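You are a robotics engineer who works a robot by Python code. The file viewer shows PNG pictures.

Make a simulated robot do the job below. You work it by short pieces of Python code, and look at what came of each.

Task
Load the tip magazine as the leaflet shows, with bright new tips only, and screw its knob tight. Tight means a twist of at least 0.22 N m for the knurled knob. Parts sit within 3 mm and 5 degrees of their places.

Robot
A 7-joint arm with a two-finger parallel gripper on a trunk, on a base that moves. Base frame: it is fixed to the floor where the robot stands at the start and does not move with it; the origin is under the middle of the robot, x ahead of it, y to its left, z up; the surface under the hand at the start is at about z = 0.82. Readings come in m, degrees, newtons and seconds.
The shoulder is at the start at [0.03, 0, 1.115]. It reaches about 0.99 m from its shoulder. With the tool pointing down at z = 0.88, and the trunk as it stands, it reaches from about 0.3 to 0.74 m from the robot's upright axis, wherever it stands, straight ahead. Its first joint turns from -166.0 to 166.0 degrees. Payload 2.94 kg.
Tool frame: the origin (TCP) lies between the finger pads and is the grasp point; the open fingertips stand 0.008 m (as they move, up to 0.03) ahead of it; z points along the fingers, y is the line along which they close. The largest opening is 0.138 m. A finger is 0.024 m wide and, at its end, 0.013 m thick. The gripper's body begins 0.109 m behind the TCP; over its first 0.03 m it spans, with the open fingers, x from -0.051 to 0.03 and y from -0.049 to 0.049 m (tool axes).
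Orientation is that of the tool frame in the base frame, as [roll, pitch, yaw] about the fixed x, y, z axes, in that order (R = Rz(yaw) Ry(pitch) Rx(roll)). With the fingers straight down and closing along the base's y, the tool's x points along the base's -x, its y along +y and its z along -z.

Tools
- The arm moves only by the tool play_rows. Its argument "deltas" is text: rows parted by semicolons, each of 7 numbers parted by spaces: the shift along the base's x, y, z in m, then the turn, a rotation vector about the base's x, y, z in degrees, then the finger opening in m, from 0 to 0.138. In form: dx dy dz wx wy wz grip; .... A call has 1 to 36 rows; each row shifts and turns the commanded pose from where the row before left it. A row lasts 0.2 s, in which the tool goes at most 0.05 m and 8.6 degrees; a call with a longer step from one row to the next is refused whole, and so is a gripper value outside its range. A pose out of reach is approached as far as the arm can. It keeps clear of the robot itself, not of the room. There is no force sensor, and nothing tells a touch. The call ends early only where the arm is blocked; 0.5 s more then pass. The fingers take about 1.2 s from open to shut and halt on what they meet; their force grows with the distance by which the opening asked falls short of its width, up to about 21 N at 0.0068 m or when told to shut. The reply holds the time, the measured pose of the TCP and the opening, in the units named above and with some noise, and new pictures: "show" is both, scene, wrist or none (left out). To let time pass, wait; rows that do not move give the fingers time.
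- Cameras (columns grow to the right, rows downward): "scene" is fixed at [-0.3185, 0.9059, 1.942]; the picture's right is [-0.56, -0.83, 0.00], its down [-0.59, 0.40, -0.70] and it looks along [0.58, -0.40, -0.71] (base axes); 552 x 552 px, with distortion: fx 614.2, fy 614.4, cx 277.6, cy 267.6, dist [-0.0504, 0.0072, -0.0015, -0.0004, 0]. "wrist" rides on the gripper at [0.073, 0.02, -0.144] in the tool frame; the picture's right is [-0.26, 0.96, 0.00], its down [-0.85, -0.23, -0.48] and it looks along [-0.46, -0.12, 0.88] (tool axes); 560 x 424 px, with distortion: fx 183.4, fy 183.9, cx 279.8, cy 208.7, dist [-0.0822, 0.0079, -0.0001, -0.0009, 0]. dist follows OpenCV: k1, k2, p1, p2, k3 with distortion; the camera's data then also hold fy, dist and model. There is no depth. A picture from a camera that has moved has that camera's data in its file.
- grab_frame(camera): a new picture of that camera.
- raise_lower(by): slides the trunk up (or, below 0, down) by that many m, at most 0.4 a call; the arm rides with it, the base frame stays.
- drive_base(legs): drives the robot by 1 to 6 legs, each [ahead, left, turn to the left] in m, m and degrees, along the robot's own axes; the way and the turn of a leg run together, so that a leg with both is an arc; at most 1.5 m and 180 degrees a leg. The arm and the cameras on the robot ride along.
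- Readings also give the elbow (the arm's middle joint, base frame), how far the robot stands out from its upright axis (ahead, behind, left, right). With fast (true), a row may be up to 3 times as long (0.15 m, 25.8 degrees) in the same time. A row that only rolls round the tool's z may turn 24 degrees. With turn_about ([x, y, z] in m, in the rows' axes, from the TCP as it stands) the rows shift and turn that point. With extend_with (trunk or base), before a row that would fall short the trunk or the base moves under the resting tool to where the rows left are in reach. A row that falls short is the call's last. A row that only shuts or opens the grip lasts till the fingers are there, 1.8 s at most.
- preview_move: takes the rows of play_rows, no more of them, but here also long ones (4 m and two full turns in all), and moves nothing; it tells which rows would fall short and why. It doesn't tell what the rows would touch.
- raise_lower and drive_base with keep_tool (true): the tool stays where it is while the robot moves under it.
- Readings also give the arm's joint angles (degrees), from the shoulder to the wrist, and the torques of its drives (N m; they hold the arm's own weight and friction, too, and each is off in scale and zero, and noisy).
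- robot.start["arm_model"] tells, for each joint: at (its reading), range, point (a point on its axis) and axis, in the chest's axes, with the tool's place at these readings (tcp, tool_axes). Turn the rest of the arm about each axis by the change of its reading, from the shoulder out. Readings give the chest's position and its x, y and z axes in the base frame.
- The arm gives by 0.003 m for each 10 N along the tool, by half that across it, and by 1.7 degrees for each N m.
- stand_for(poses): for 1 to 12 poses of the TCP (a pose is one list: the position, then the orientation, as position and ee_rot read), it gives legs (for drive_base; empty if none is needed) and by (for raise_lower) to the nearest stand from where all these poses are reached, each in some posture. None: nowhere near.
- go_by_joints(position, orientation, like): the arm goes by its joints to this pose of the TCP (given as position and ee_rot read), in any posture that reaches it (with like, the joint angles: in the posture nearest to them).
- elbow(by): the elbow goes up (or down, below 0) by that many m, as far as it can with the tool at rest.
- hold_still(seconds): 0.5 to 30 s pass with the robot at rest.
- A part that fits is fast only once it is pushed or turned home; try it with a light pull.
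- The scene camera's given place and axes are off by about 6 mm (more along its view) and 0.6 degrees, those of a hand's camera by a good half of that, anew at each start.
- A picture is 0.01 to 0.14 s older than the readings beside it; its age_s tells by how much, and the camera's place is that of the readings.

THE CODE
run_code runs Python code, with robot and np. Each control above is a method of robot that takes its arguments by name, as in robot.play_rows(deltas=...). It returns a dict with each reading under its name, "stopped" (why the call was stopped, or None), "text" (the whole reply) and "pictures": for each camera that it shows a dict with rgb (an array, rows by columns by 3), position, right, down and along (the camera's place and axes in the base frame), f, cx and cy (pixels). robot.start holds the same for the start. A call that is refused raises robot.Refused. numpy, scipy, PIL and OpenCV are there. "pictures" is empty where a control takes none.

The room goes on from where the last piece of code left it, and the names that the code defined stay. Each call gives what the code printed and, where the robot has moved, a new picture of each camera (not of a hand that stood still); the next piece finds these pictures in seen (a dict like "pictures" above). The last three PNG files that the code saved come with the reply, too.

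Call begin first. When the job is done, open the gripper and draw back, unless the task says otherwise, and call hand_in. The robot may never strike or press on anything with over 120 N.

Request:
begin()

```text
The code runs in /workdir/runs/start0.
time_s: 0.0
position: [0.4724, -0.0174, 1.1153]
ee_rot: [180.0, -0.1, 180.0]
gripper_width: 0.1379
joint angles: [3.5, 10.4, 1.5, 97.5, -0.3, 72.1, -2.0]
joint torques: [0.16, -12.38, 0.84, -8.69, -0.05, -0.12, -0.06]
elbow: [0.1275, -0.0043, 1.4606]
trunk travel left (down, up): [-0.335, 0.118]
robot x, y, heading: [-0.0003, 0.0031, -0.2]
stands out: [0.523, 0.283, 0.283, 0.283]
chest position: [-0.0003, -0.0004, 1.1154]
chest axes: [[1.0, 0.0, 0.0], [0.0, 1.0, 0.0], [0.0, 0.0, 1.0]]
at 0 s; pictures: scene, wrist
```

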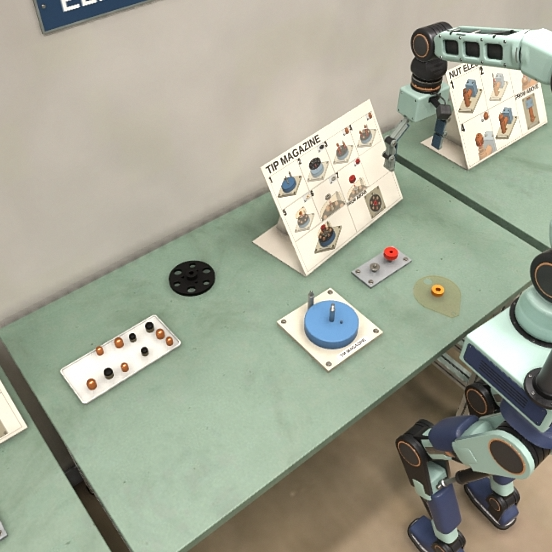

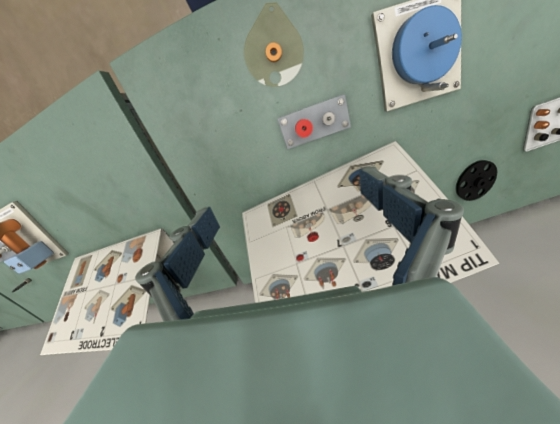

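```python
import cv2, json
from PIL import Image
s=robot.start
for k,v in s.items():
    if k!='pictures': print(k, v)
for c,p in s['pictures'].items():
    print(c,{k:(v if k!='rgb' else v.shape) for k,v in p.items()})
def save(img,name,box=None,sc=3):
    if box: img=img[box[1]:box[3],box[0]:box[2]]
    img=cv2.resize(img,None,fx=sc,fy=sc,interpolation=cv2.INTER_CUBIC)
    Image.fromarray(img).save(name)
save(s['pictures']['scene']['rgb'],'a.png',(240,90,420,290),5)
save(s['pictures']['scene']['rgb'],'b.png',(250,230,480,390),4)
save(s['pictures']['scene']['rgb'],'c.png',(40,240,240,420),5)
```

```text
stopped None
text time_s: 0.0
position: [0.4724, -0.0174, 1.1153]
ee_rot: [180.0, -0.1, 180.0]
gripper_width: 0.1379
joint angles: [3.5, 10.4, 1.5, 97.5, -0.3, 72.1, -2.0]
joint torques: [0.16, -12.38, 0.84, -8.69, -0.05, -0.12, -0.06]
elbow: [0.1275, -0.0043, 1.4606]
trunk travel left (down, up): [-0.335, 0.118]
robot x, y, heading: [-0.0003, 0.0031, -0.2]
stands out: [0.523, 0.283, 0.283, 0.283]
chest position: [-0.0003, -0.0004, 1.1154]
chest axes: [[1.0, 0.0, 0.0], [0.0, 1.0, 0.0], [0.0, 0.0, 1.0]]
time_s 0.0
position [0.4724, -0.0174, 1.1153]
ee_rot [180.0, -0.1, 180.0]
gripper_width 0.1379
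joint angles [3.5, 10.4, 1.5, 97.5, -0.3, 72.1, -2.0]
joint torques [0.16, -12.38, 0.84, -8.69, -0.05, -0.12, -0.06]
elbow [0.1275, -0.0043, 1.4606]
trunk travel left (down, up) [-0.335, 0.118]
robot x, y, heading [-0.0003, 0.0031, -0.2]
stands out [0.523, 0.283, 0.283, 0.283]
chest position [-0.0003, -0.0004, 1.1154]
chest axes [[1.0, 0.0, 0.0], [0.0, 1.0, 0.0], [0.0, 0.0, 1.0]]
arm_model {'at': [3.52, 10.39, 1.45, 97.46, -0.28, 72.15, -2.0], 'range': [[-164.0, 164.0], [-84.0, 118.0], [-147.0, 147.0], [2.0, 147.0], [-164.0, 164.0], [-115.0, 115.0], [-172.0, 172.0]], 'point': [[0.03, 0.0, -0.14], [0.03, 0.0, 0.0], [0.0495, -0.0012, 0.1062], [0.1285, -0.0052, 0.3479], [0.2455, -0.0095, 0.3462], [0.4719, -0.0174, 0.2732], [0.4719, -0.0174, 0.2032]], 'axis': [[0.0, 0.0, -1.0], [0.0614, 0.9981, 0.0], [0.1801, -0.0111, 0.9836], [0.0366, 0.9993, 0.0046], [0.9513, -0.0334, -0.3065], [0.0351, 0.9994, 0.0], [0.0001, -0.0001, -1.0]], 'slides': [False, False, False, False, False, False, False], 'tcp': [0.4719, -0.0174, 0.0012], 'tool_axes': [[-1.0, 0.0001, -0.0001], [0.0001, 1.0, -0.0001], [0.0001, -0.0001, -1.0]]}
scene {'position': array([-0.3185,  0.9059,  1.942 ]), 'right': array([-0.5642, -0.8256,  0.    ]), 'down': array([-0.5862,  0.4006, -0.7042]), 'along': array([ 0.5815, -0.3973, -0.71  ]), 'f': 614.2, 'cx': 277.6, 'cy': 267.6, 'fy': 614.4, 'dist': array([-0.0504,  0.0072, -0.0015, -0.0004,  0.    ]), 'model': 'radial', 'age_s': 0.028, 'rgb': (552, 552, 3)}
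wrist {'position': array([0.3991, 0.0026, 1.2609]), 'right': array([ 0.2615,  0.9652, -0.0016]), 'down': array([ 0.8487, -0.2292,  0.4767]), 'along': array([ 0.4597, -0.126 , -0.8791]), 'f': 183.4, 'cx': 279.8, 'cy': 208.7, 'fy': 183.9, 'dist': array([-0.0822,  0.0079, -0.0001, -0.0009,  0.    ]), 'model': 'radial', 'age_s': 0.028, 'rgb': (424, 560, 3)}
at 0 s; pictures: a.png, b.png, c.png
```

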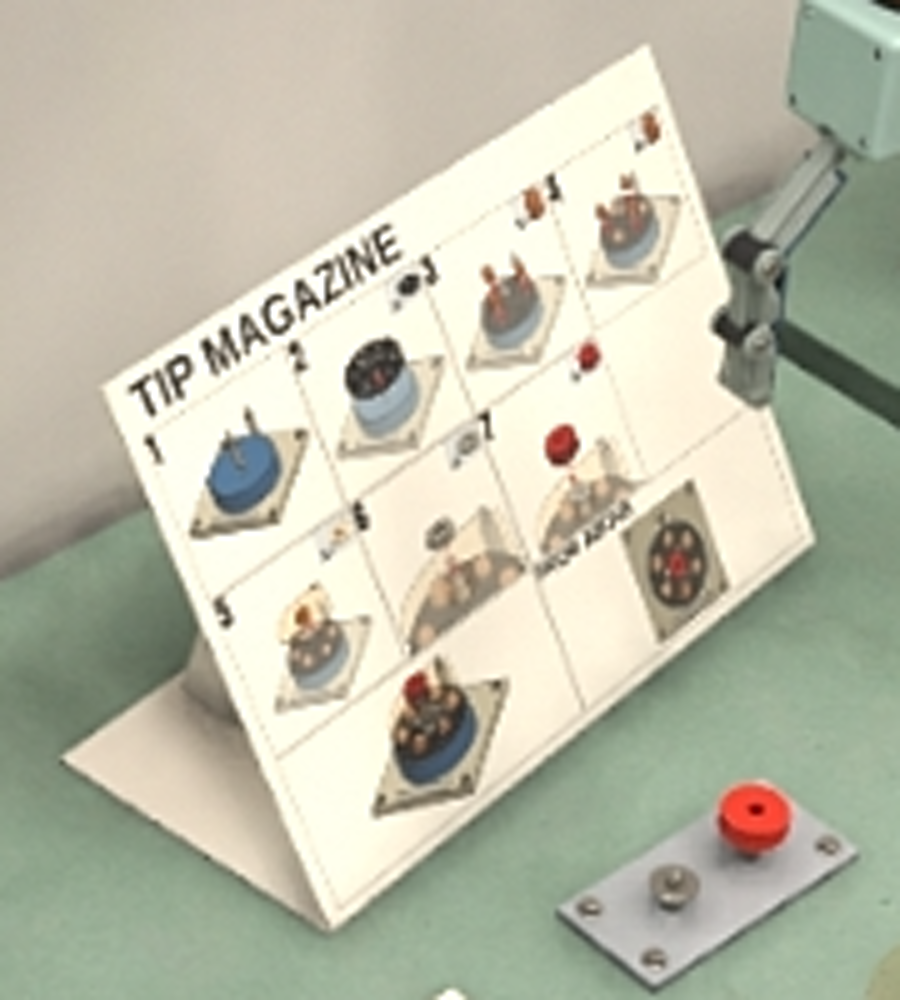

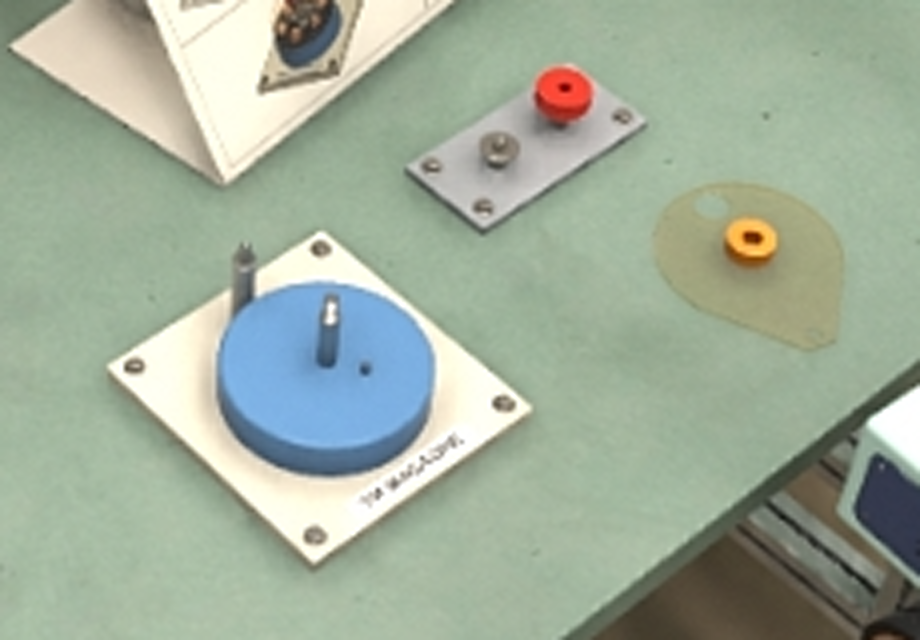

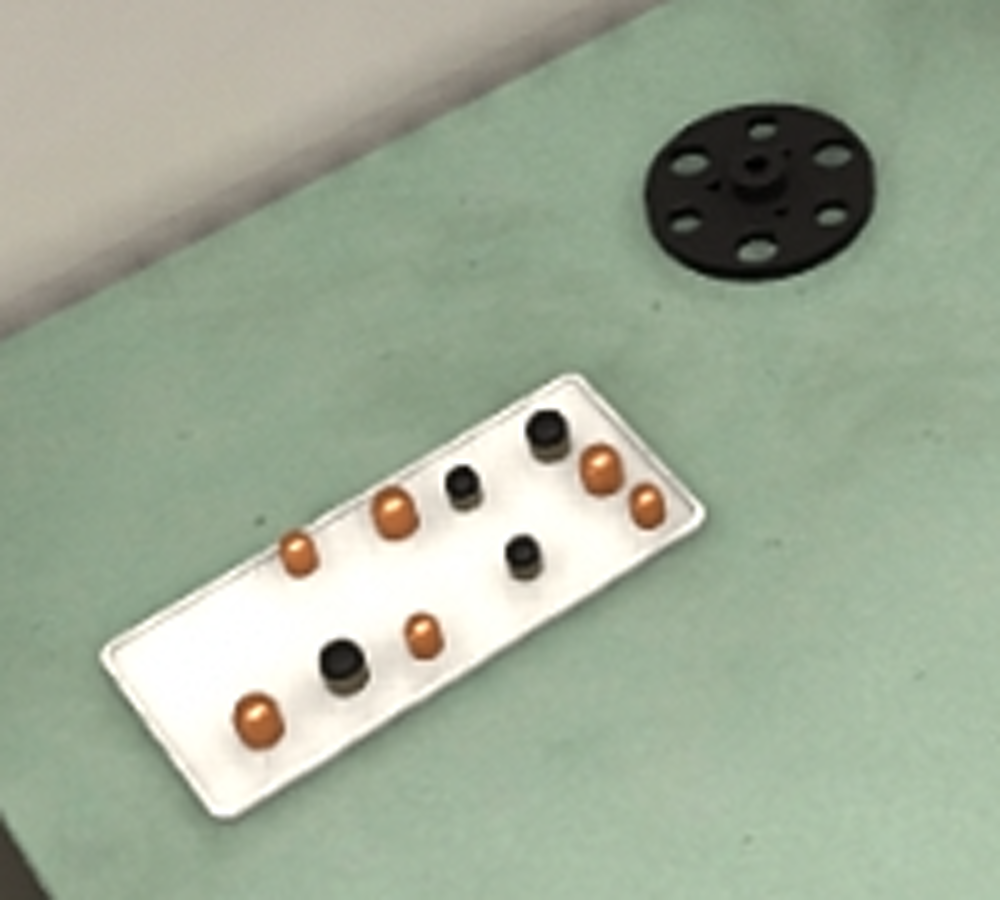

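```python
from scipy.spatial.transform import Rotation as Rot
import time
def Kof(p): return np.array([[p['f'],0,p['cx']],[0,p['fy'],p['cy']],[0,0,1.]])
def Rcam(p): return np.stack([p['right'],p['down'],p['along']],1)
def ray(p,u,v):
    x=cv2.undistortPointsIter(np.array([[[u,v]]],float),Kof(p),np.array(p['dist'],float),None,None,(cv2.TERM_CRITERIA_COUNT|cv2.TERM_CRITERIA_EPS,100,1e-10))[0,0]
    d=Rcam(p)@np.array([x[0],x[1],1]); return d/np.linalg.norm(d)
def onz(p,u,v,z):
    d=ray(p,u,v); o=np.array(p['position']); return o+d*(z-o[2])/d[2]
def proj(p,X):
    X=np.atleast_2d(np.array(X,float))
    c=(X-np.array(p['position']))@Rcam(p)
    x=c[:,0]/c[:,2]; y=c[:,1]/c[:,2]; r2=x*x+y*y; k1,k2,p1,p2,k3=p['dist']
    f=1+k1*r2+k2*r2*r2+k3*r2**3
    xd=x*f+2*p1*x*y+p2*(r2+2*x*x); yd=y*f+p1*(r2+2*y*y)+2*p2*x*y
    return np.stack([p['f']*xd+p['cx'],p['fy']*yd+p['cy']],1)
def tri(obs):
    A=np.zeros((3,3));b=np.zeros(3)
    for p,u,v in obs:
        d=ray(p,u,v);M=np.eye(3)-np.outer(d,d);A+=M;b+=M@np.array(p['position'])
    X=np.linalg.solve(A,b)
    return X,[np.round(proj(p,X)[0]-[u,v],1) for p,u,v in obs]
np.set_printoptions(precision=4,suppress=True,linewidth=160)
S0=s['pictures']['scene'];W0=s['pictures']['wrist']
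for n,(u,v,z) in dict(base=(331.5,322,.85),car=(192,278,.83),knob=(391,254,.85),wash=(374.5,267,.84),cover=(437.5,290,.83),tray1=(61,371,.825),tray2=(154,315,.825),tray3=(181,343,.825),tray4=(85,404,.825),lf1=(306,276,.82),lf2=(403,198,.82),lfback=(252,242,.82),edge=(390,390,.82),edge2=(470,324,.82)).items():
    print(n,onz(S0,u,v,z))
print(tri([(S0,391,254),(W0,303.5,128)]))
print(tri([(S0,437.5,290),(W0,273,51)]))
print(tri([(S0,260.5,167),(W0,499,264)]))
print(tri([(S0,306,276),(W0,396,141)]))
print(tri([(S0,403,198),(W0,242,212)]))
print(tri([(S0,192,278),(W0,476,181)]))
```

```text
base [0.36   0.2919 0.85  ]
car [0.6831 0.4818 0.83  ]
knob [0.4522 0.027  0.85  ]
wash [0.4473 0.0854 0.84  ]
cover [0.3049 0.0016 0.83  ]
tray1 [0.6003 0.8576 0.825 ]
tray2 [0.6311 0.614  0.825 ]
tray3 [0.5204 0.6004 0.825 ]
tray4 [0.4905 0.8458 0.825 ]
lf1 [0.5349 0.2355 0.82  ]
lf2 [ 0.6298 -0.1835  0.82  ]
lfback [0.7191 0.2802 0.82  ]
edge [0.1567 0.2877 0.82  ]
edge2 [0.1873 0.0078 0.82  ]
(array([0.4407, 0.04  , 0.8662]), [array([-0., -0.]), array([0., 0.])])
(array([0.2956, 0.0166, 0.8475]), [array([-0.4, -0. ]), array([-0.4, -0.3])])
(array([0.6715, 0.277 , 1.0897]), [array([0.2, 1. ]), array([0.6, 1.6])])
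(array([0.5221, 0.2447, 0.8356]), [array([0.2, 0.2]), array([0.2, 0.3])])
(array([ 0.5976, -0.1501,  0.8552]), [array([0.7, 0.3]), array([0.7, 0.6])])
(array([0.6822, 0.4819, 0.8301]), [array([0.1, 0.2]), array([0.1, 0.2])])
at 0 s; pictures: none, as the robot has not moved
```

```python
last=dict(robot.start)
def Rof(e): return Rot.from_euler('xyz',e,degrees=True).as_matrix()
def eul(R): return Rot.from_matrix(R).as_euler('xyz',degrees=True)
def Rz(a): return Rot.from_euler('z',a,degrees=True).as_matrix()
def Ry(a): return Rot.from_euler('y',a,degrees=True).as_matrix()
def Rx(a): return Rot.from_euler('x',a,degrees=True).as_matrix()
RD=np.diag([-1.,1,-1])
def down(yaw=0,pitch=0): return Rz(yaw)@Ry(-pitch)@RD   # pitch>0: fingers lean forward
cmd=dict(p=np.array(last['position']),R=Rof(last['ee_rot']),g=0.138)
def rows_to(p0,R0,p,R,g,step=0.04,astep=8,nmin=1):
    dp=np.array(p)-p0; w=Rot.from_matrix(R@R0.T).as_rotvec(degrees=True)
    n=int(max(nmin,np.ceil(np.linalg.norm(dp)/step),np.ceil(np.linalg.norm(w)/astep)))
    return [list(dp/n)+list(w/n)+[g]]*n
def fmt(rows): return '; '.join(' '.join('%.6f'%x for x in r) for r in rows)
def rep(r):
    print('t',r['time_s'],'pos',r['position'],'rot',r['ee_rot'],'w',r['gripper_width'],'stop',r['stopped'],'\n   q',r['joint angles'],'tau',r['joint torques'])
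def play(rows,show='none',quiet=False,**k):
    global last
    for i in range(0,len(rows),36):
        ch=rows[i:i+36]
        kk=dict(k)
        if show!='none' and i+36>=len(rows): kk['show']=show
        r=robot.play_rows(deltas=fmt(ch),**kk); last=r
        for row in ch:
            cmd['p']=cmd['p']+np.array(row[:3]); cmd['R']=Rot.from_rotvec(row[3:6],degrees=True).as_matrix()@cmd['R']; cmd['g']=row[6]
        if r['stopped']:
            print('STOPPED',r['text']); cmd['p']=np.array(r['position']); cmd['R']=Rof(r['ee_rot']); raise RuntimeError('stopped')
    if not quiet: rep(r)
    return r
def move(p=None,R=None,g=None,step=0.04,astep=8,show='none',quiet=False,**k):
    p=cmd['p'] if p is None else np.array(p,float); R=cmd['R'] if R is None else R; g=cmd['g'] if g is None else g
    return play(rows_to(cmd['p'],cmd['R'],p,R,g,step,astep),show=show,quiet=quiet,**k)
def prev(p,R):
    r=robot.preview_move(deltas=fmt(rows_to(cmd['p'],cmd['R'],p,R,cmd['g'],0.1,20))); print(r['text'])
def shot(cam='wrist'):
    global last
    r=robot.grab_frame(camera=cam); p=r['pictures'][cam]; p['r']={k:v for k,v in r.items() if k!='pictures'}
    return p
prev([0.50,0.06,1.06],down(13,35))
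r=move([0.50,0.06,1.06],down(13,35),show='both')
print(r['text'])
p=shot(); print(p['r'])
```

```text
every row is in reach
t 1.6 pos [0.4991, 0.059, 1.0612] rot [-179.9, 35.3, -166.9] w 0.1379 stop None 
   q [0.1, -1.8, 4.5, 130.5, 17.5, 17.1, -23.9] tau [-0.22, -8.75, 0.61, -8.5, 0.09, -1.05, -0.07]
time_s: 1.6
position: [0.4991, 0.059, 1.0612]
ee_rot: [-179.9, 35.3, -166.9]
gripper_width: 0.1379
joint angles: [0.1, -1.8, 4.5, 130.5, 17.5, 17.1, -23.9]
joint torques: [-0.22, -8.75, 0.61, -8.5, 0.09, -1.05, -0.07]
elbow: [0.0528, 0.0023, 1.4767]
joints allow a turn about the tool's z of: [190.0, -150.0]
trunk travel left (down, up): [-0.335, 0.118]
robot x, y, heading: [-0.0003, 0.0031, -0.2]
stands out: [0.532, 0.283, 0.283, 0.283]
chest position: [-0.0004, -0.0004, 1.1154]
chest axes: [[1.0, 0.0, 0.0001], [0.0, 1.0, 0.0], [-0.0001, 0.0, 1.0]]
{'stopped': None, 'text': 'taken', 'taken': ''}
at 2 s; pictures: scene, wrist
```

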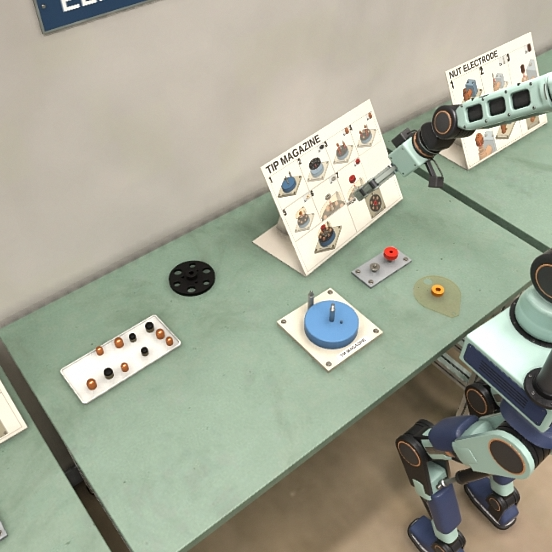

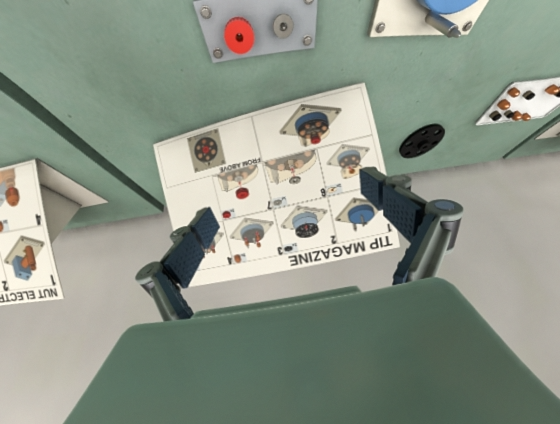

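```python
W1=seen['wrist'];S1=seen['scene']
BL,e=tri([(S0,306,276),(W0,396,141),(W1,364,83)]);print(BL,e)
BR,e=tri([(S0,403,198),(W0,242,212),(W1,153,145)]);print(BR,e)
TL,e=tri([(S0,260.5,167),(W0,499,264),(W1,400,247)]);print(TL,e)
print(tri([(W0,396,141),(W1,364,83)]),tri([(W0,242,212),(W1,153,145)]),tri([(W0,499,264),(W1,400,247)]))
print(tri([(S0,391,254),(W0,303.5,128),(W1,239,35)]))
```

```text
[0.5218 0.2441 0.8337] [array([0.5, 0.7]), array([-0.5,  0.1]), array([0.7, 1.5])]
[ 0.599  -0.1517  0.8491] [array([0.5, 1.5]), array([0.7, 0.1]), array([-0.6,  2.4])]
[0.6711 0.278  1.0883] [array([-0. ,  1.7]), array([0.5, 0.6]), array([-0.7,  1.6])]
(array([0.5254, 0.2507, 0.8219]), [array([-0.6,  0.2]), array([ 0.7, -0. ])]) (array([ 0.6068, -0.1591,  0.8325]), [array([0.3, 0.1]), array([-0.4, -0.2])]) (array([0.6745, 0.2824, 1.085 ]), [array([ 0.4, -0.1]), array([-0.3, -0.1])])
(array([0.4394, 0.0405, 0.8663]), [array([0.2, 0.3]), array([ 0.1, -0.7]), array([-0.1,  2.4])])
at 2 s; pictures: none, as the robot has not moved
```

```python
BL=np.array([0.5254,0.2507,0.825]);BR=np.array([0.6068,-0.1591,0.826]);TL=np.array([0.6745,0.2824,1.085])
e1=(BR-BL)/np.linalg.norm(BR-BL); e2=TL-BL; e2-=e1*(e1@e2); H=np.linalg.norm(e2); e2/=H; nL=np.cross(e1,e2); Wd=np.linalg.norm(BR-BL)
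print(e1,e2,nL,Wd,H)
def LP(a,b,d=0): return BL+a*e1+b*e2+d*nL
def rect(p,a0=0,a1=0.42,b0=0,b1=0.305,sc=2500):
    A,B=np.meshgrid(np.arange(a0,a1,1/sc),np.arange(b1,b0,-1/sc))
    X=BL+A.reshape(-1,1)*e1+B.reshape(-1,1)*e2
    uv=proj(p,X).astype(np.float32).reshape(A.shape+(2,))
    return cv2.remap(p['rgb'],uv[...,0],uv[...,1],cv2.INTER_CUBIC)
Image.fromarray(rect(W1)).save('a.png')
for a,b in [(0.1,0.27),(0.3,0.27),(0.3,0.17),(0.1,0.17)]:
    print(LP(a,b,0.045)); prev(LP(a,b,0.045),down(11,45))
```

```text
[ 0.1948 -0.9808  0.0024] [0.4956 0.1006 0.8627] [-0.8464 -0.1669  0.5057] 0.4178073718832639 0.3013862626121779
[0.6406 0.1723 1.0809]
every row is in reach
[ 0.6796 -0.0239  1.0814]
every row is in reach
[ 0.63   -0.034   0.9951]
every row is in reach
[0.5911 0.1622 0.9947]
every row is in reach
at 2 s; pictures: scene, wrist, a.png
```

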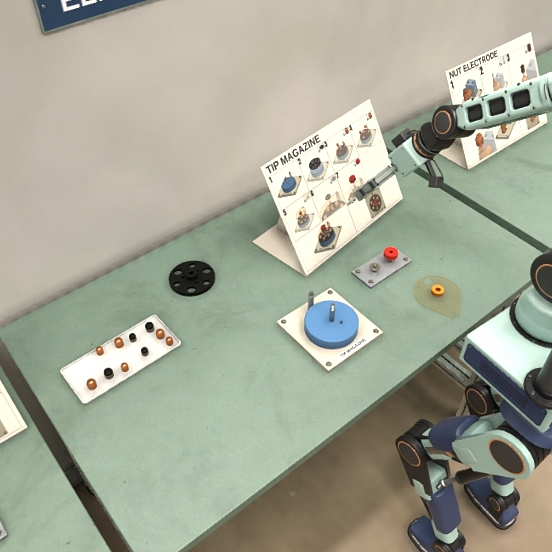

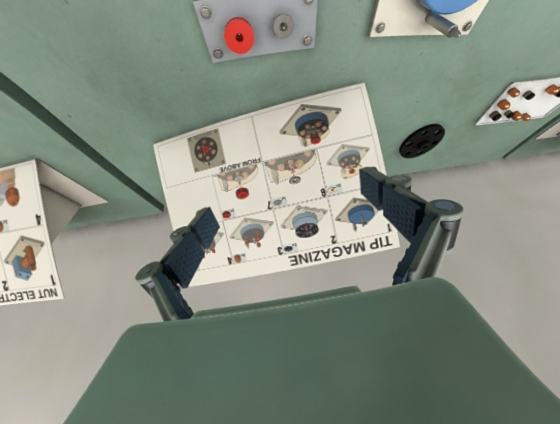

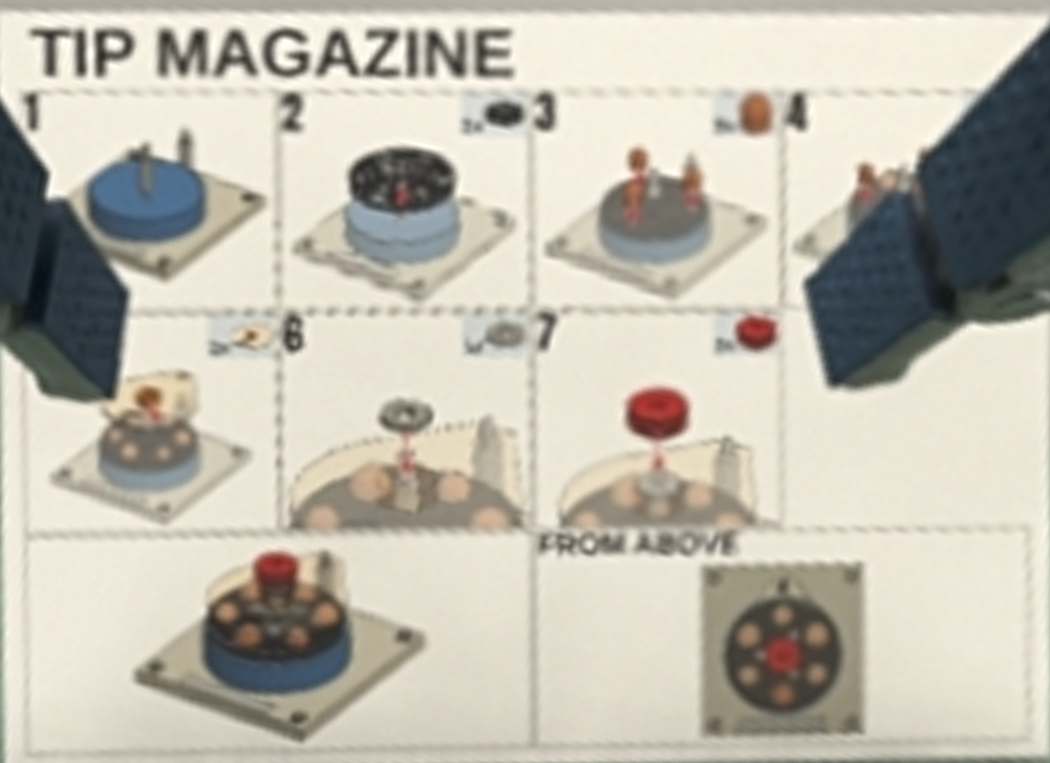

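```python
ALL=[]  # all wrist pictures with readings
def snap(n=1):
    r=robot.hold_still(seconds=0.5)
    p=shot()
    if n>1:
        acc=p['rgb'].astype(float)
        for i in range(n-1): acc+=shot()['rgb']
        p['rgb']=np.clip(acc/n+0.5,0,255).astype(np.uint8)
    p['tcp']=np.array(r['position']);p['rot']=np.array(r['ee_rot']);p['w']=r['gripper_width'];p['q']=r['joint angles'];p['cmd']=(cmd['p'].copy(),cmd['R'].copy())
    ALL.append(p); return p
move(LP(0.12,0.27,0.045),down(11,45)); L1=snap(3)
move(LP(0.31,0.27,0.045),down(11,45)); L2=snap(3)
Image.fromarray(rect(L1,0,0.22,0.08,0.28,4500)).save('a.png')
Image.fromarray(rect(L2,0.2,0.42,0.08,0.28,4500)).save('b.png')
```

```text
t 3.1 pos [0.6444, 0.152, 1.0814] rot [-179.9, 44.9, -169.1] w 0.1379 stop None 
   q [-20.3, 16.8, -5.8, 108.7, -8.8, 9.8, 12.5] tau [0.0, -14.9, 0.54, -9.11, -0.12, -1.17, -0.03]
t 5.1 pos [0.6845, -0.033, 1.0827] rot [179.9, 45.2, -169.0] w 0.1379 stop None 
   q [35.4, 23.9, 33.7, 102.9, 5.7, 13.7, -25.3] tau [0.22, -14.98, 2.91, -8.74, 0.0, -1.26, -0.05]
at 6 s; pictures: scene, wrist, a.png, b.png
```

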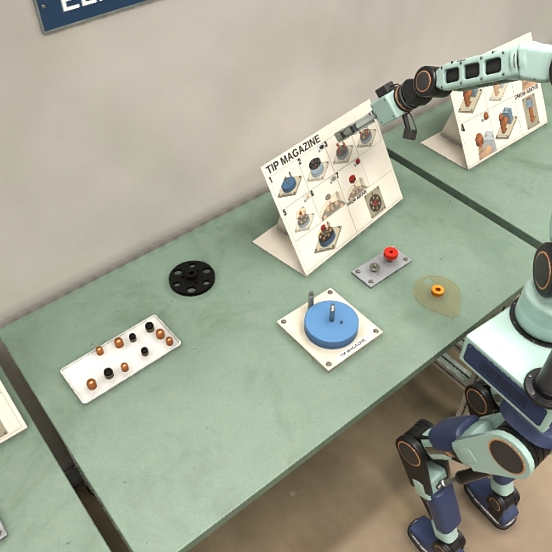

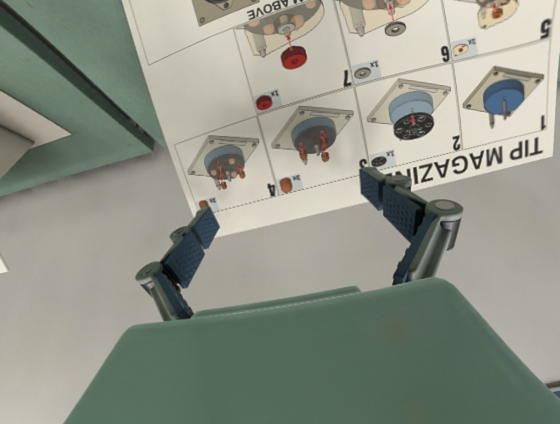

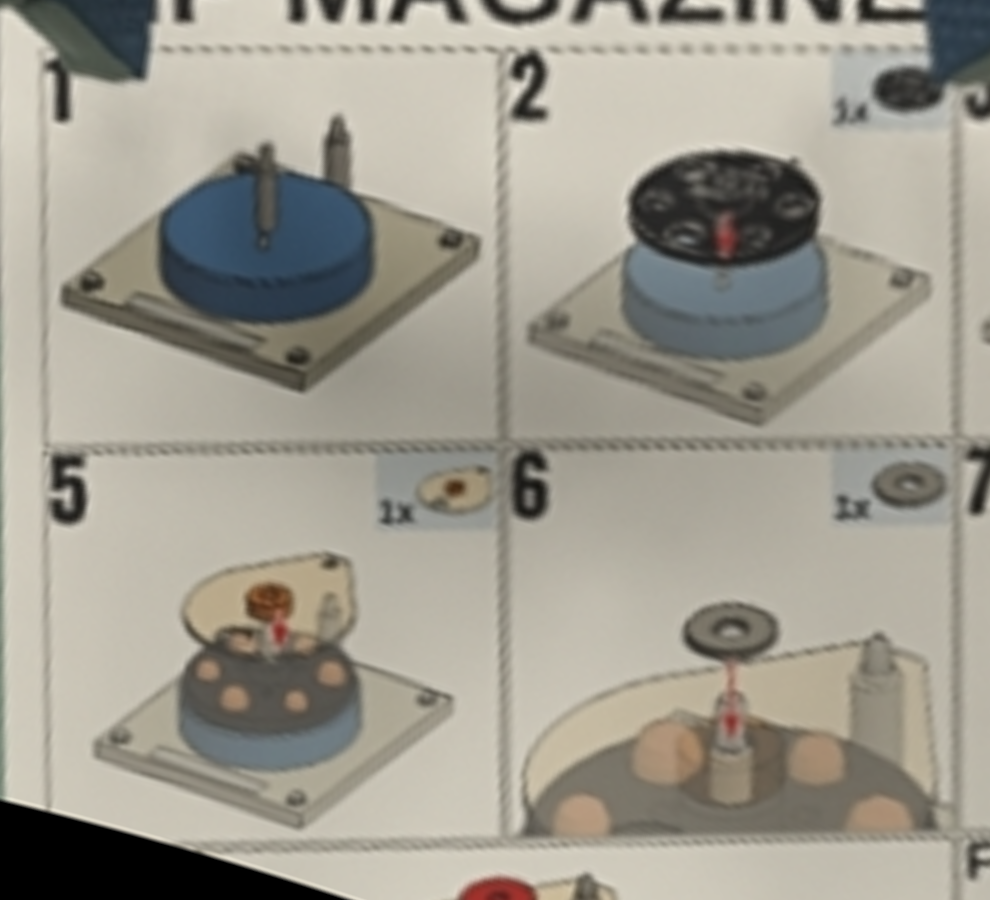

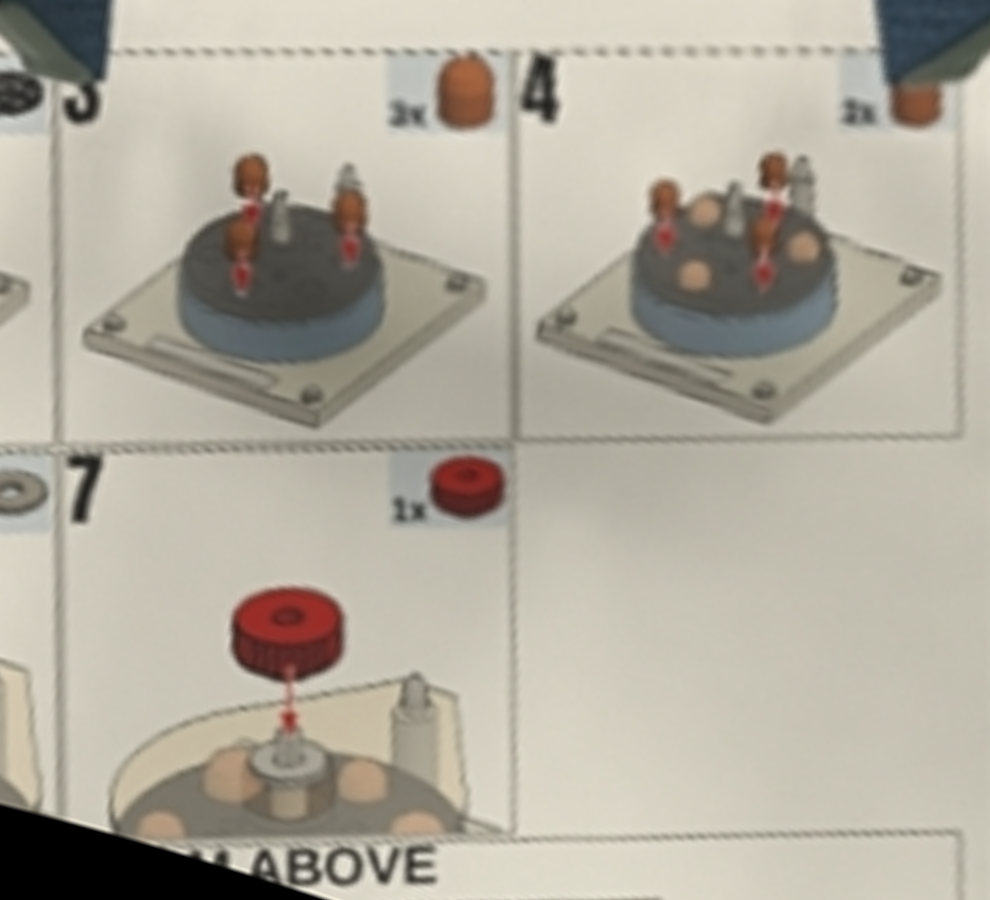

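```python
move(LP(0.31,0.16,0.045),down(11,42)); L3=snap(3)
move(LP(0.12,0.16,0.045),down(11,42)); L4=snap(3)
Image.fromarray(rect(L3,0.25,0.38,0.0,0.10,8000)).save('a.png')
Image.fromarray(rect(L4,0.04,0.19,0.0,0.10,7000)).save('b.png')
Image.fromarray(rect(L4,0.0,0.22,0.085,0.18,5000)).save('c.png')
```

```text
t 6.6 pos [0.6262, -0.0433, 0.9864] rot [180.0, 42.4, -169.1] w 0.1379 stop None 
   q [41.9, 27.6, 37.3, 117.0, 5.0, 0.9, -29.6] tau [0.2, -14.06, 3.42, -7.33, 0.03, -1.05, -0.06]
t 8.5 pos [0.5866, 0.1423, 0.9882] rot [-180.0, 42.2, -169.4] w 0.1379 stop None 
   q [-21.0, 19.1, -5.4, 123.0, 28.0, -4.6, -22.9] tau [0.43, -14.05, 0.95, -7.4, -0.15, -1.07, -0.1]
at 9 s; pictures: scene, wrist, a.png, b.png, c.png
```

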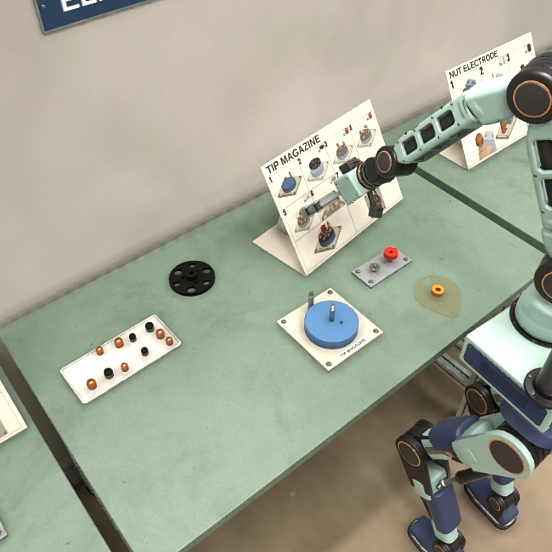

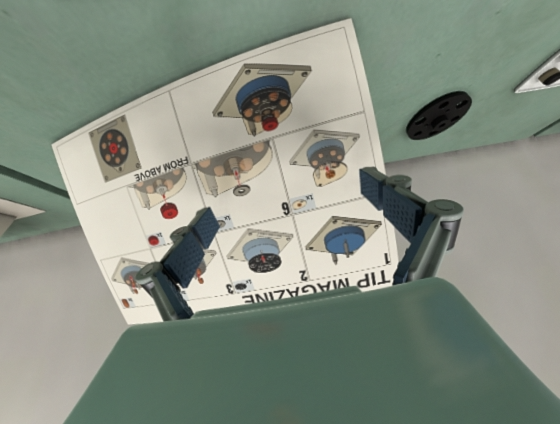

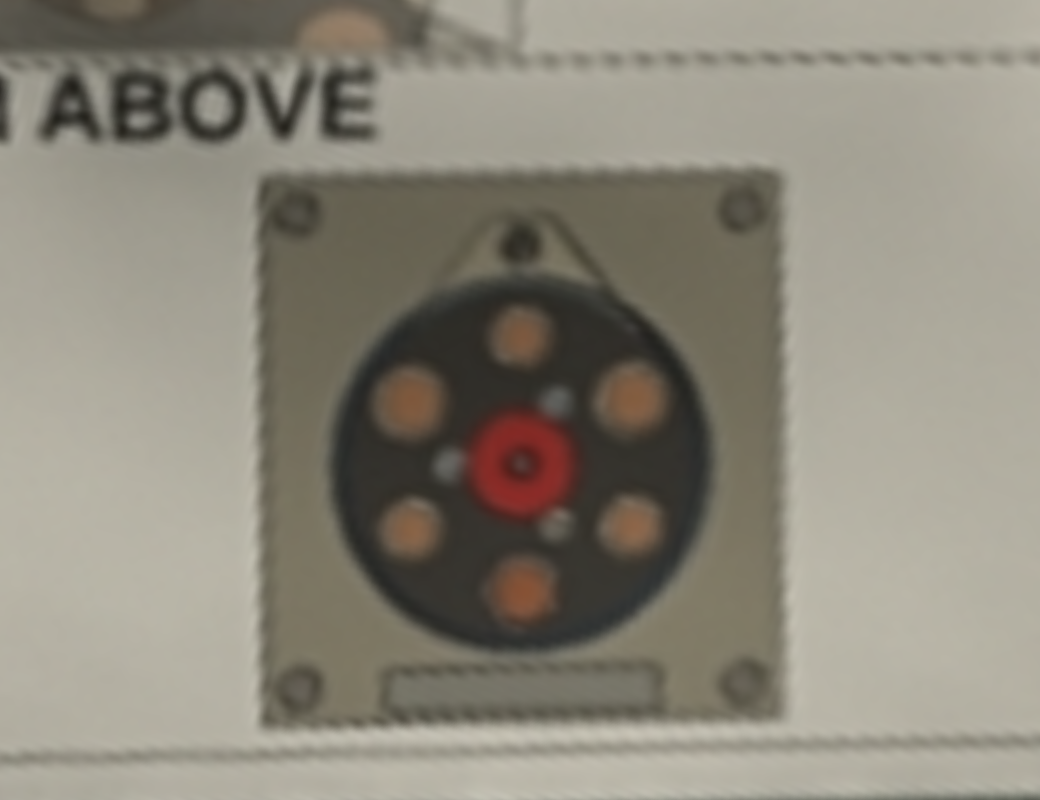

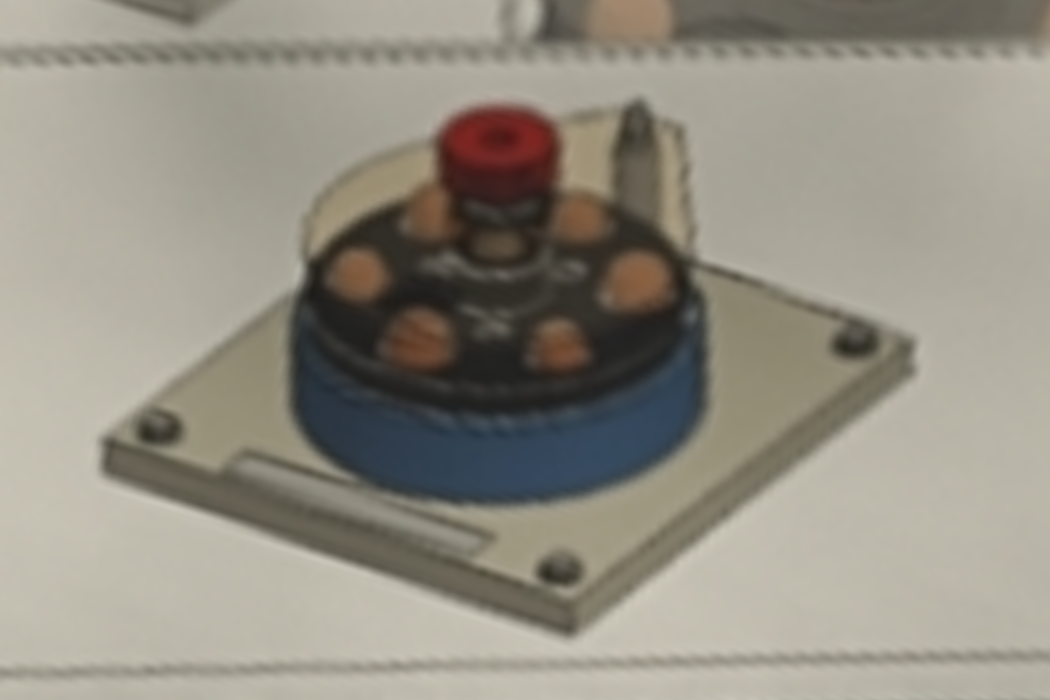

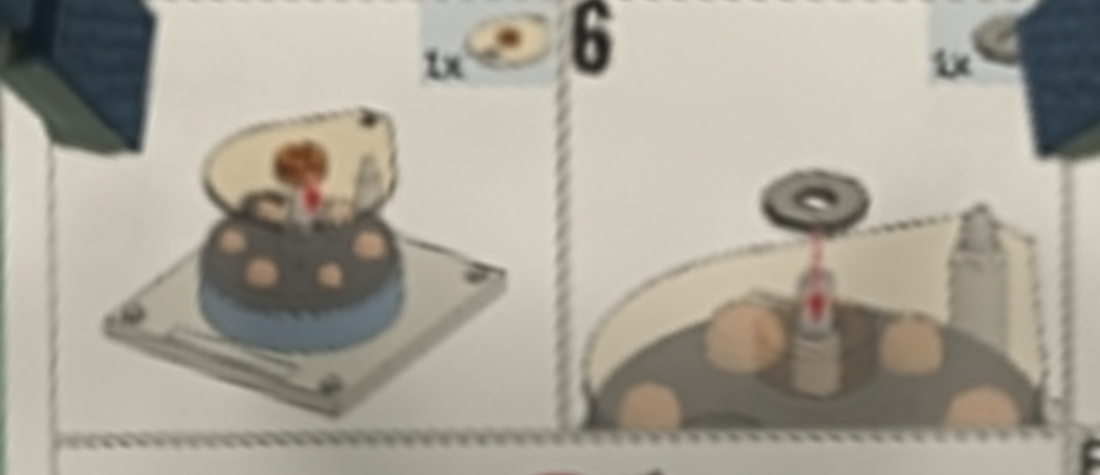

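```python
move([0.52,0.13,1.06],down(5,30))
move([0.46,0.08,1.02],down(0,0))
move([0.46,0.06,0.93],down(0,0)); K1=snap(3)
rs=[robot.hold_still(seconds=0.5) for i in range(6)]
for r in rs: print(r['position'],r['ee_rot'],r['joint angles'],r['chest position'],r['gripper_width'])
print(cmd)
for i in range(4):
    p=shot(); print(p['position'],p['along'],p['right'])
save(K1['rgb'],'a.png',(140,0,420,212),4)
```

```text
t 10.7 pos [0.5165, 0.1297, 1.0609] rot [179.9, 30.0, -174.9] w 0.1379 stop None 
   q [-47.5, 5.6, -30.6, 120.6, -8.0, 25.3, 19.1] tau [0.68, -9.29, 0.46, -8.91, -0.09, -0.89, -0.11]
t 12.0 pos [0.4592, 0.079, 1.0214] rot [-180.0, 0.1, 179.8] w 0.1379 stop None 
   q [-35.4, 16.3, -29.1, 108.5, 9.3, 57.4, 2.4] tau [-0.18, -12.33, -0.52, -7.49, -0.1, -0.2, -0.04]
t 13.1 pos [0.4564, 0.0622, 0.9287] rot [-179.9, 0.1, 179.9] w 0.1379 stop None 
   q [-31.4, 24.7, -27.6, 114.9, 16.0, 44.0, -5.6] tau [-0.26, -13.75, -1.01, -6.6, -0.13, -0.2, -0.05]
[0.4567, 0.0622, 0.9292] [-179.9, 0.2, 179.8] [-31.4, 24.6, -27.6, 114.9, 16.0, 43.9, -5.5] [-0.0003, -0.0004, 1.1155] 0.1379
[0.4567, 0.0622, 0.9291] [-179.9, 0.2, 179.8] [-31.4, 24.6, -27.6, 114.9, 16.0, 43.9, -5.5] [-0.0003, -0.0004, 1.1155] 0.1379
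[0.4567, 0.0622, 0.9291] [-179.9, 0.2, 179.8] [-31.4, 24.6, -27.6, 114.9, 16.0, 43.9, -5.5] [-0.0003, -0.0004, 1.1155] 0.1379
[0.4567, 0.0622, 0.9291] [-179.9, 0.2, 179.8] [-31.4, 24.6, -27.6, 114.9, 16.0, 43.9, -5.5] [-0.0003, -0.0004, 1.1155] 0.1379
[0.4567, 0.0622, 0.9291] [-179.9, 0.2, 179.8] [-31.4, 24.6, -27.6, 114.9, 16.0, 43.9, -5.5] [-0.0003, -0.0004, 1.1155] 0.1379
[0.4567, 0.0622, 0.9291] [-179.9, 0.2, 179.8] [-31.4, 24.6, -27.6, 114.9, 16.0, 43.9, -5.5] [-0.0003, -0.0004, 1.1155] 0.1379
{'p': array([0.46, 0.06, 0.93]), 'R': array([[-1.,  0.,  0.],
       [-0.,  1., -0.],
       [ 0.,  0., -1.]]), 'g': 0.138}
[0.3832 0.0803 1.0728] [ 0.4609 -0.1258 -0.8786] [ 0.2623  0.965  -0.0006]
[0.3832 0.0803 1.0728] [ 0.4609 -0.1258 -0.8786] [ 0.2623  0.965  -0.0006]
[0.3832 0.0803 1.0728] [ 0.4609 -0.1258 -0.8786] [ 0.2623  0.965  -0.0006]
[0.3832 0.0803 1.0728] [ 0.4609 -0.1258 -0.8786] [ 0.2623  0.965  -0.0006]
at 17 s; pictures: scene, wrist, a.png
```

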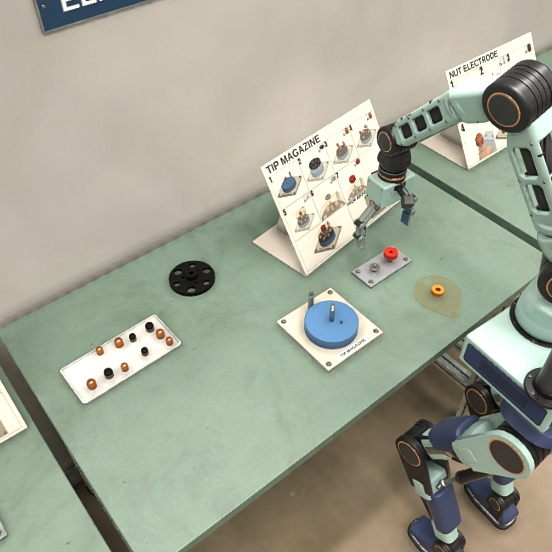

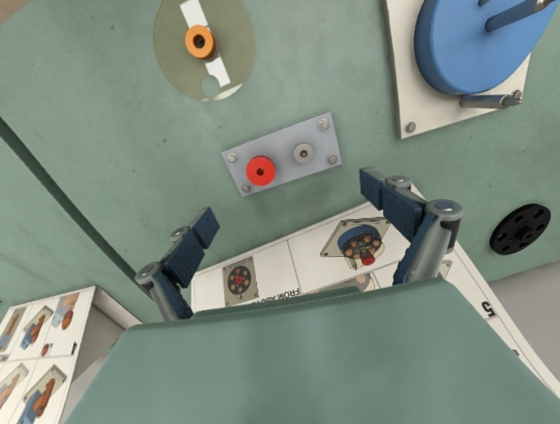

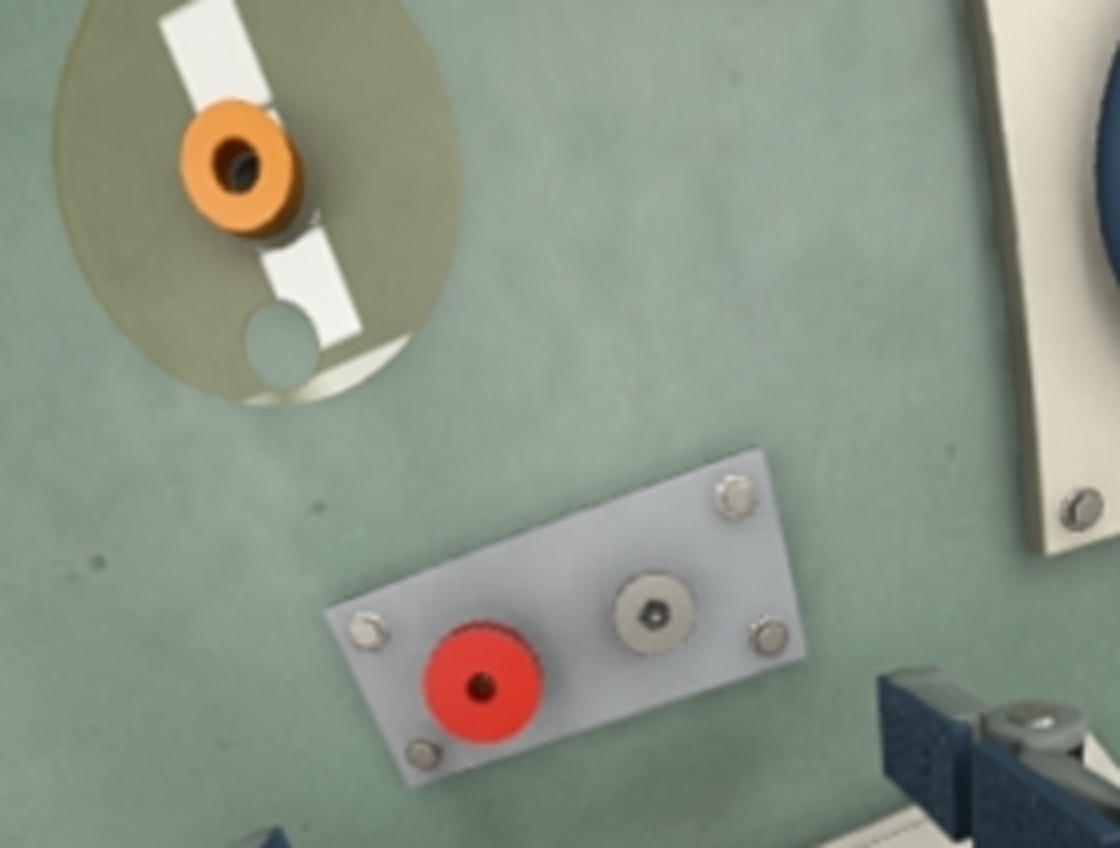

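```python
save(S0['rgb'],'a.png',(150,250,552,552),3)
poses=[[0.68,0.48,0.84,180,0,180],[0.68,0.48,0.95,180,0,180],[0.58,0.82,0.84,180,0,180],[0.58,0.82,0.95,180,0,180],[0.30,0.01,0.84,180,0,180],[0.44,0.04,0.86,180,0,180],[0.36,0.29,0.87,180,0,180],[0.36,0.29,0.98,180,0,180]]
print(robot.stand_for(poses=poses)['text'])
```

```text
legs: [[0.225, 0.45, 0.0], [0.0, 0.0, 30.0]]
by: -0.3
at 17 s; pictures: scene, wrist, a.png
```

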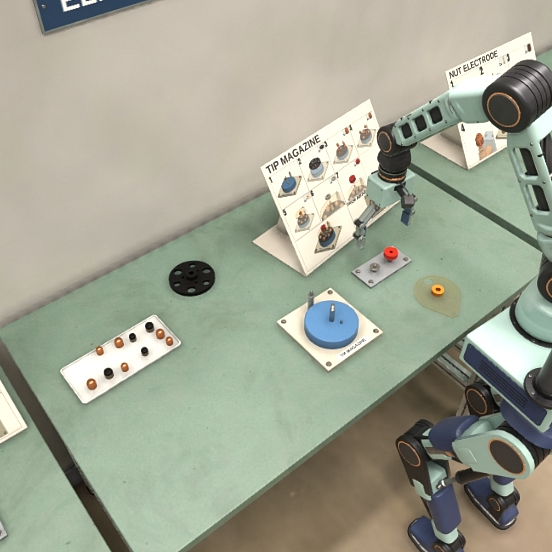

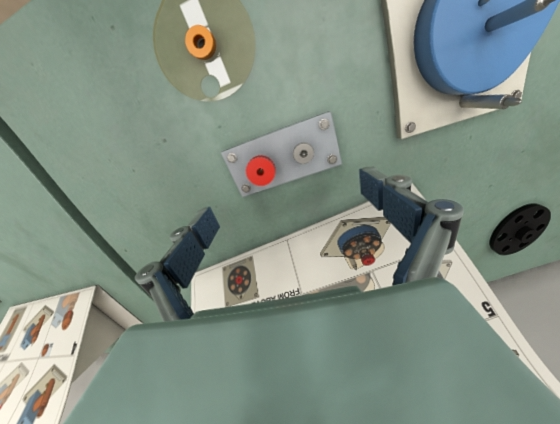

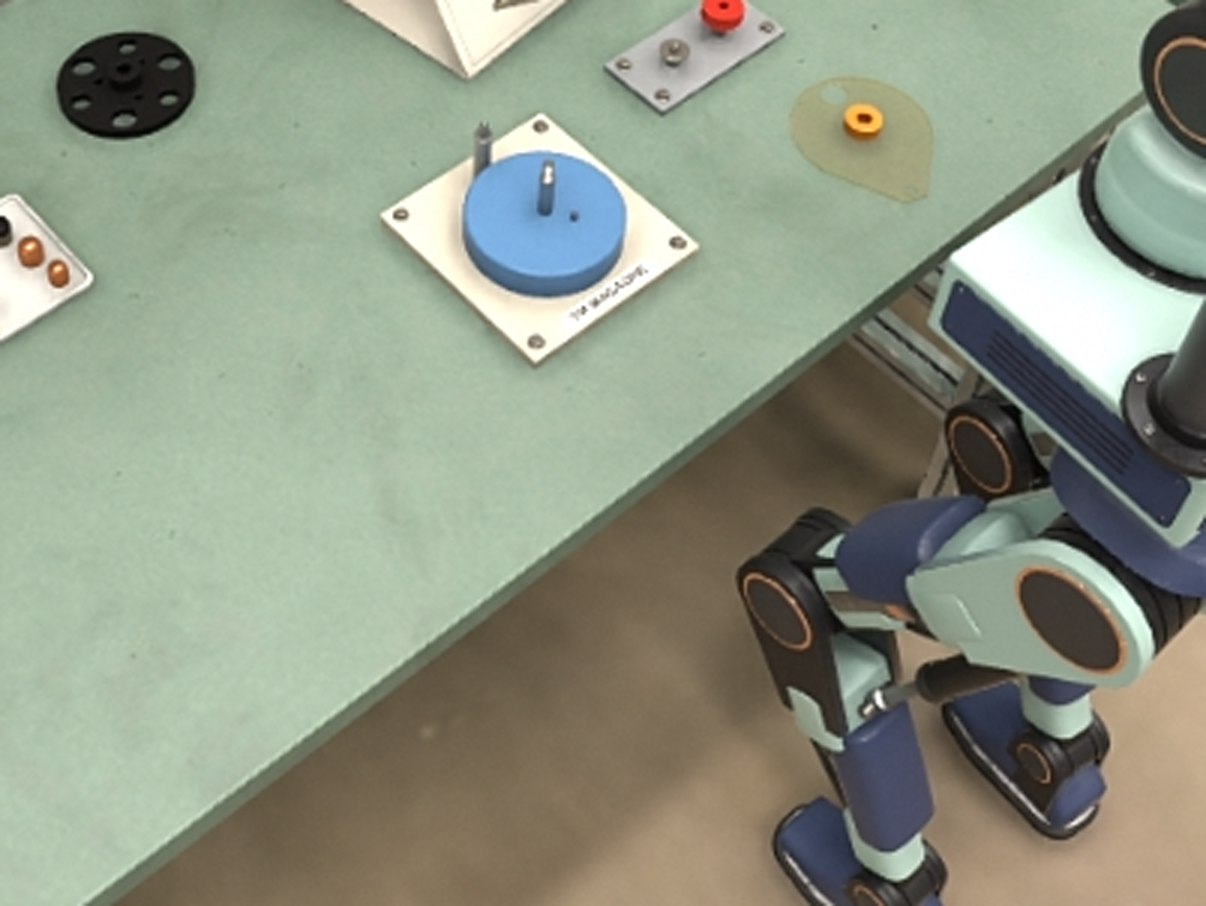

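```python
for u,v in [(80,903),(400,660),(700,437),(940,250),(1100,130)]:
    print(onz(S0,150+(u+.5)/3-.5,250+(v+.5)/3-.5,0.82))
for u,v in [(950,258),(1185,475)]:
    for z in (0.9,0.95,0.975): print('chest',onz(S0,150+(u+.5)/3-.5,250+(v+.5)/3-.5,z))
for u,v in [(2,330),(75,460),(130,548),(250,200)]: print('left/back edge',onz(S0,u,v,0.82))
```

```text
[0.1154 0.8279 0.82  ]
[0.1363 0.5824 0.82  ]
[0.155  0.3091 0.82  ]
[0.1776 0.0417 0.82  ]
[ 0.191  -0.1623  0.82  ]
chest [0.1329 0.1027 0.9   ]
chest [0.1113 0.1413 0.95  ]
chest [0.1004 0.1606 0.975 ]
chest [-0.0836  0.1086  0.9   ]
chest [-0.0948  0.1469  0.95  ]
chest [-0.1005  0.166   0.975 ]
left/back edge [0.7955 0.9321 0.82  ]
left/back edge [0.3834 0.9119 0.82  ]
left/back edge [0.1658 0.8946 0.82  ]
left/back edge [0.8724 0.1888 0.82  ]
at 17 s; pictures: none, as the robot has not moved
```

```python
move([0.42,0.0,1.08],down(0,0))
r=robot.drive_base(legs=[[-0.035,0.44,0],[0,0,4.4]]); print(r['text'])
```

```text
t 18.1 pos [0.419, -0.0022, 1.083] rot [180.0, 0.3, 180.0] w 0.1379 stop None 
   q [-31.3, 3.8, -33.0, 112.0, 2.3, 64.5, -2.5] tau [-0.17, -7.99, 0.65, -8.52, -0.12, -0.03, -0.04]
time_s: 23.2
position: [0.385, 0.4826, 1.082]
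ee_rot: [-179.9, 0.4, -175.9]
gripper_width: 0.1379
joint angles: [-31.3, 4.1, -33.0, 111.8, 2.3, 64.6, -2.5]
joint torques: [0.73, -8.53, 0.31, -8.32, 0.05, -0.08, -0.14]
elbow: [0.0534, 0.4742, 1.4707]
trunk travel left (down, up): [-0.335, 0.118]
robot x, y, heading: [-0.0339, 0.4518, 4.1]
stands out: [0.468, 0.283, 0.283, 0.283]
chest position: [-0.0327, 0.4551, 1.115]
chest axes: [[0.9974, 0.0717, 0.0], [-0.0717, 0.9974, 0.0], [0.0001, 0.0, 1.0]]
at 23 s; pictures: scene, wrist
```

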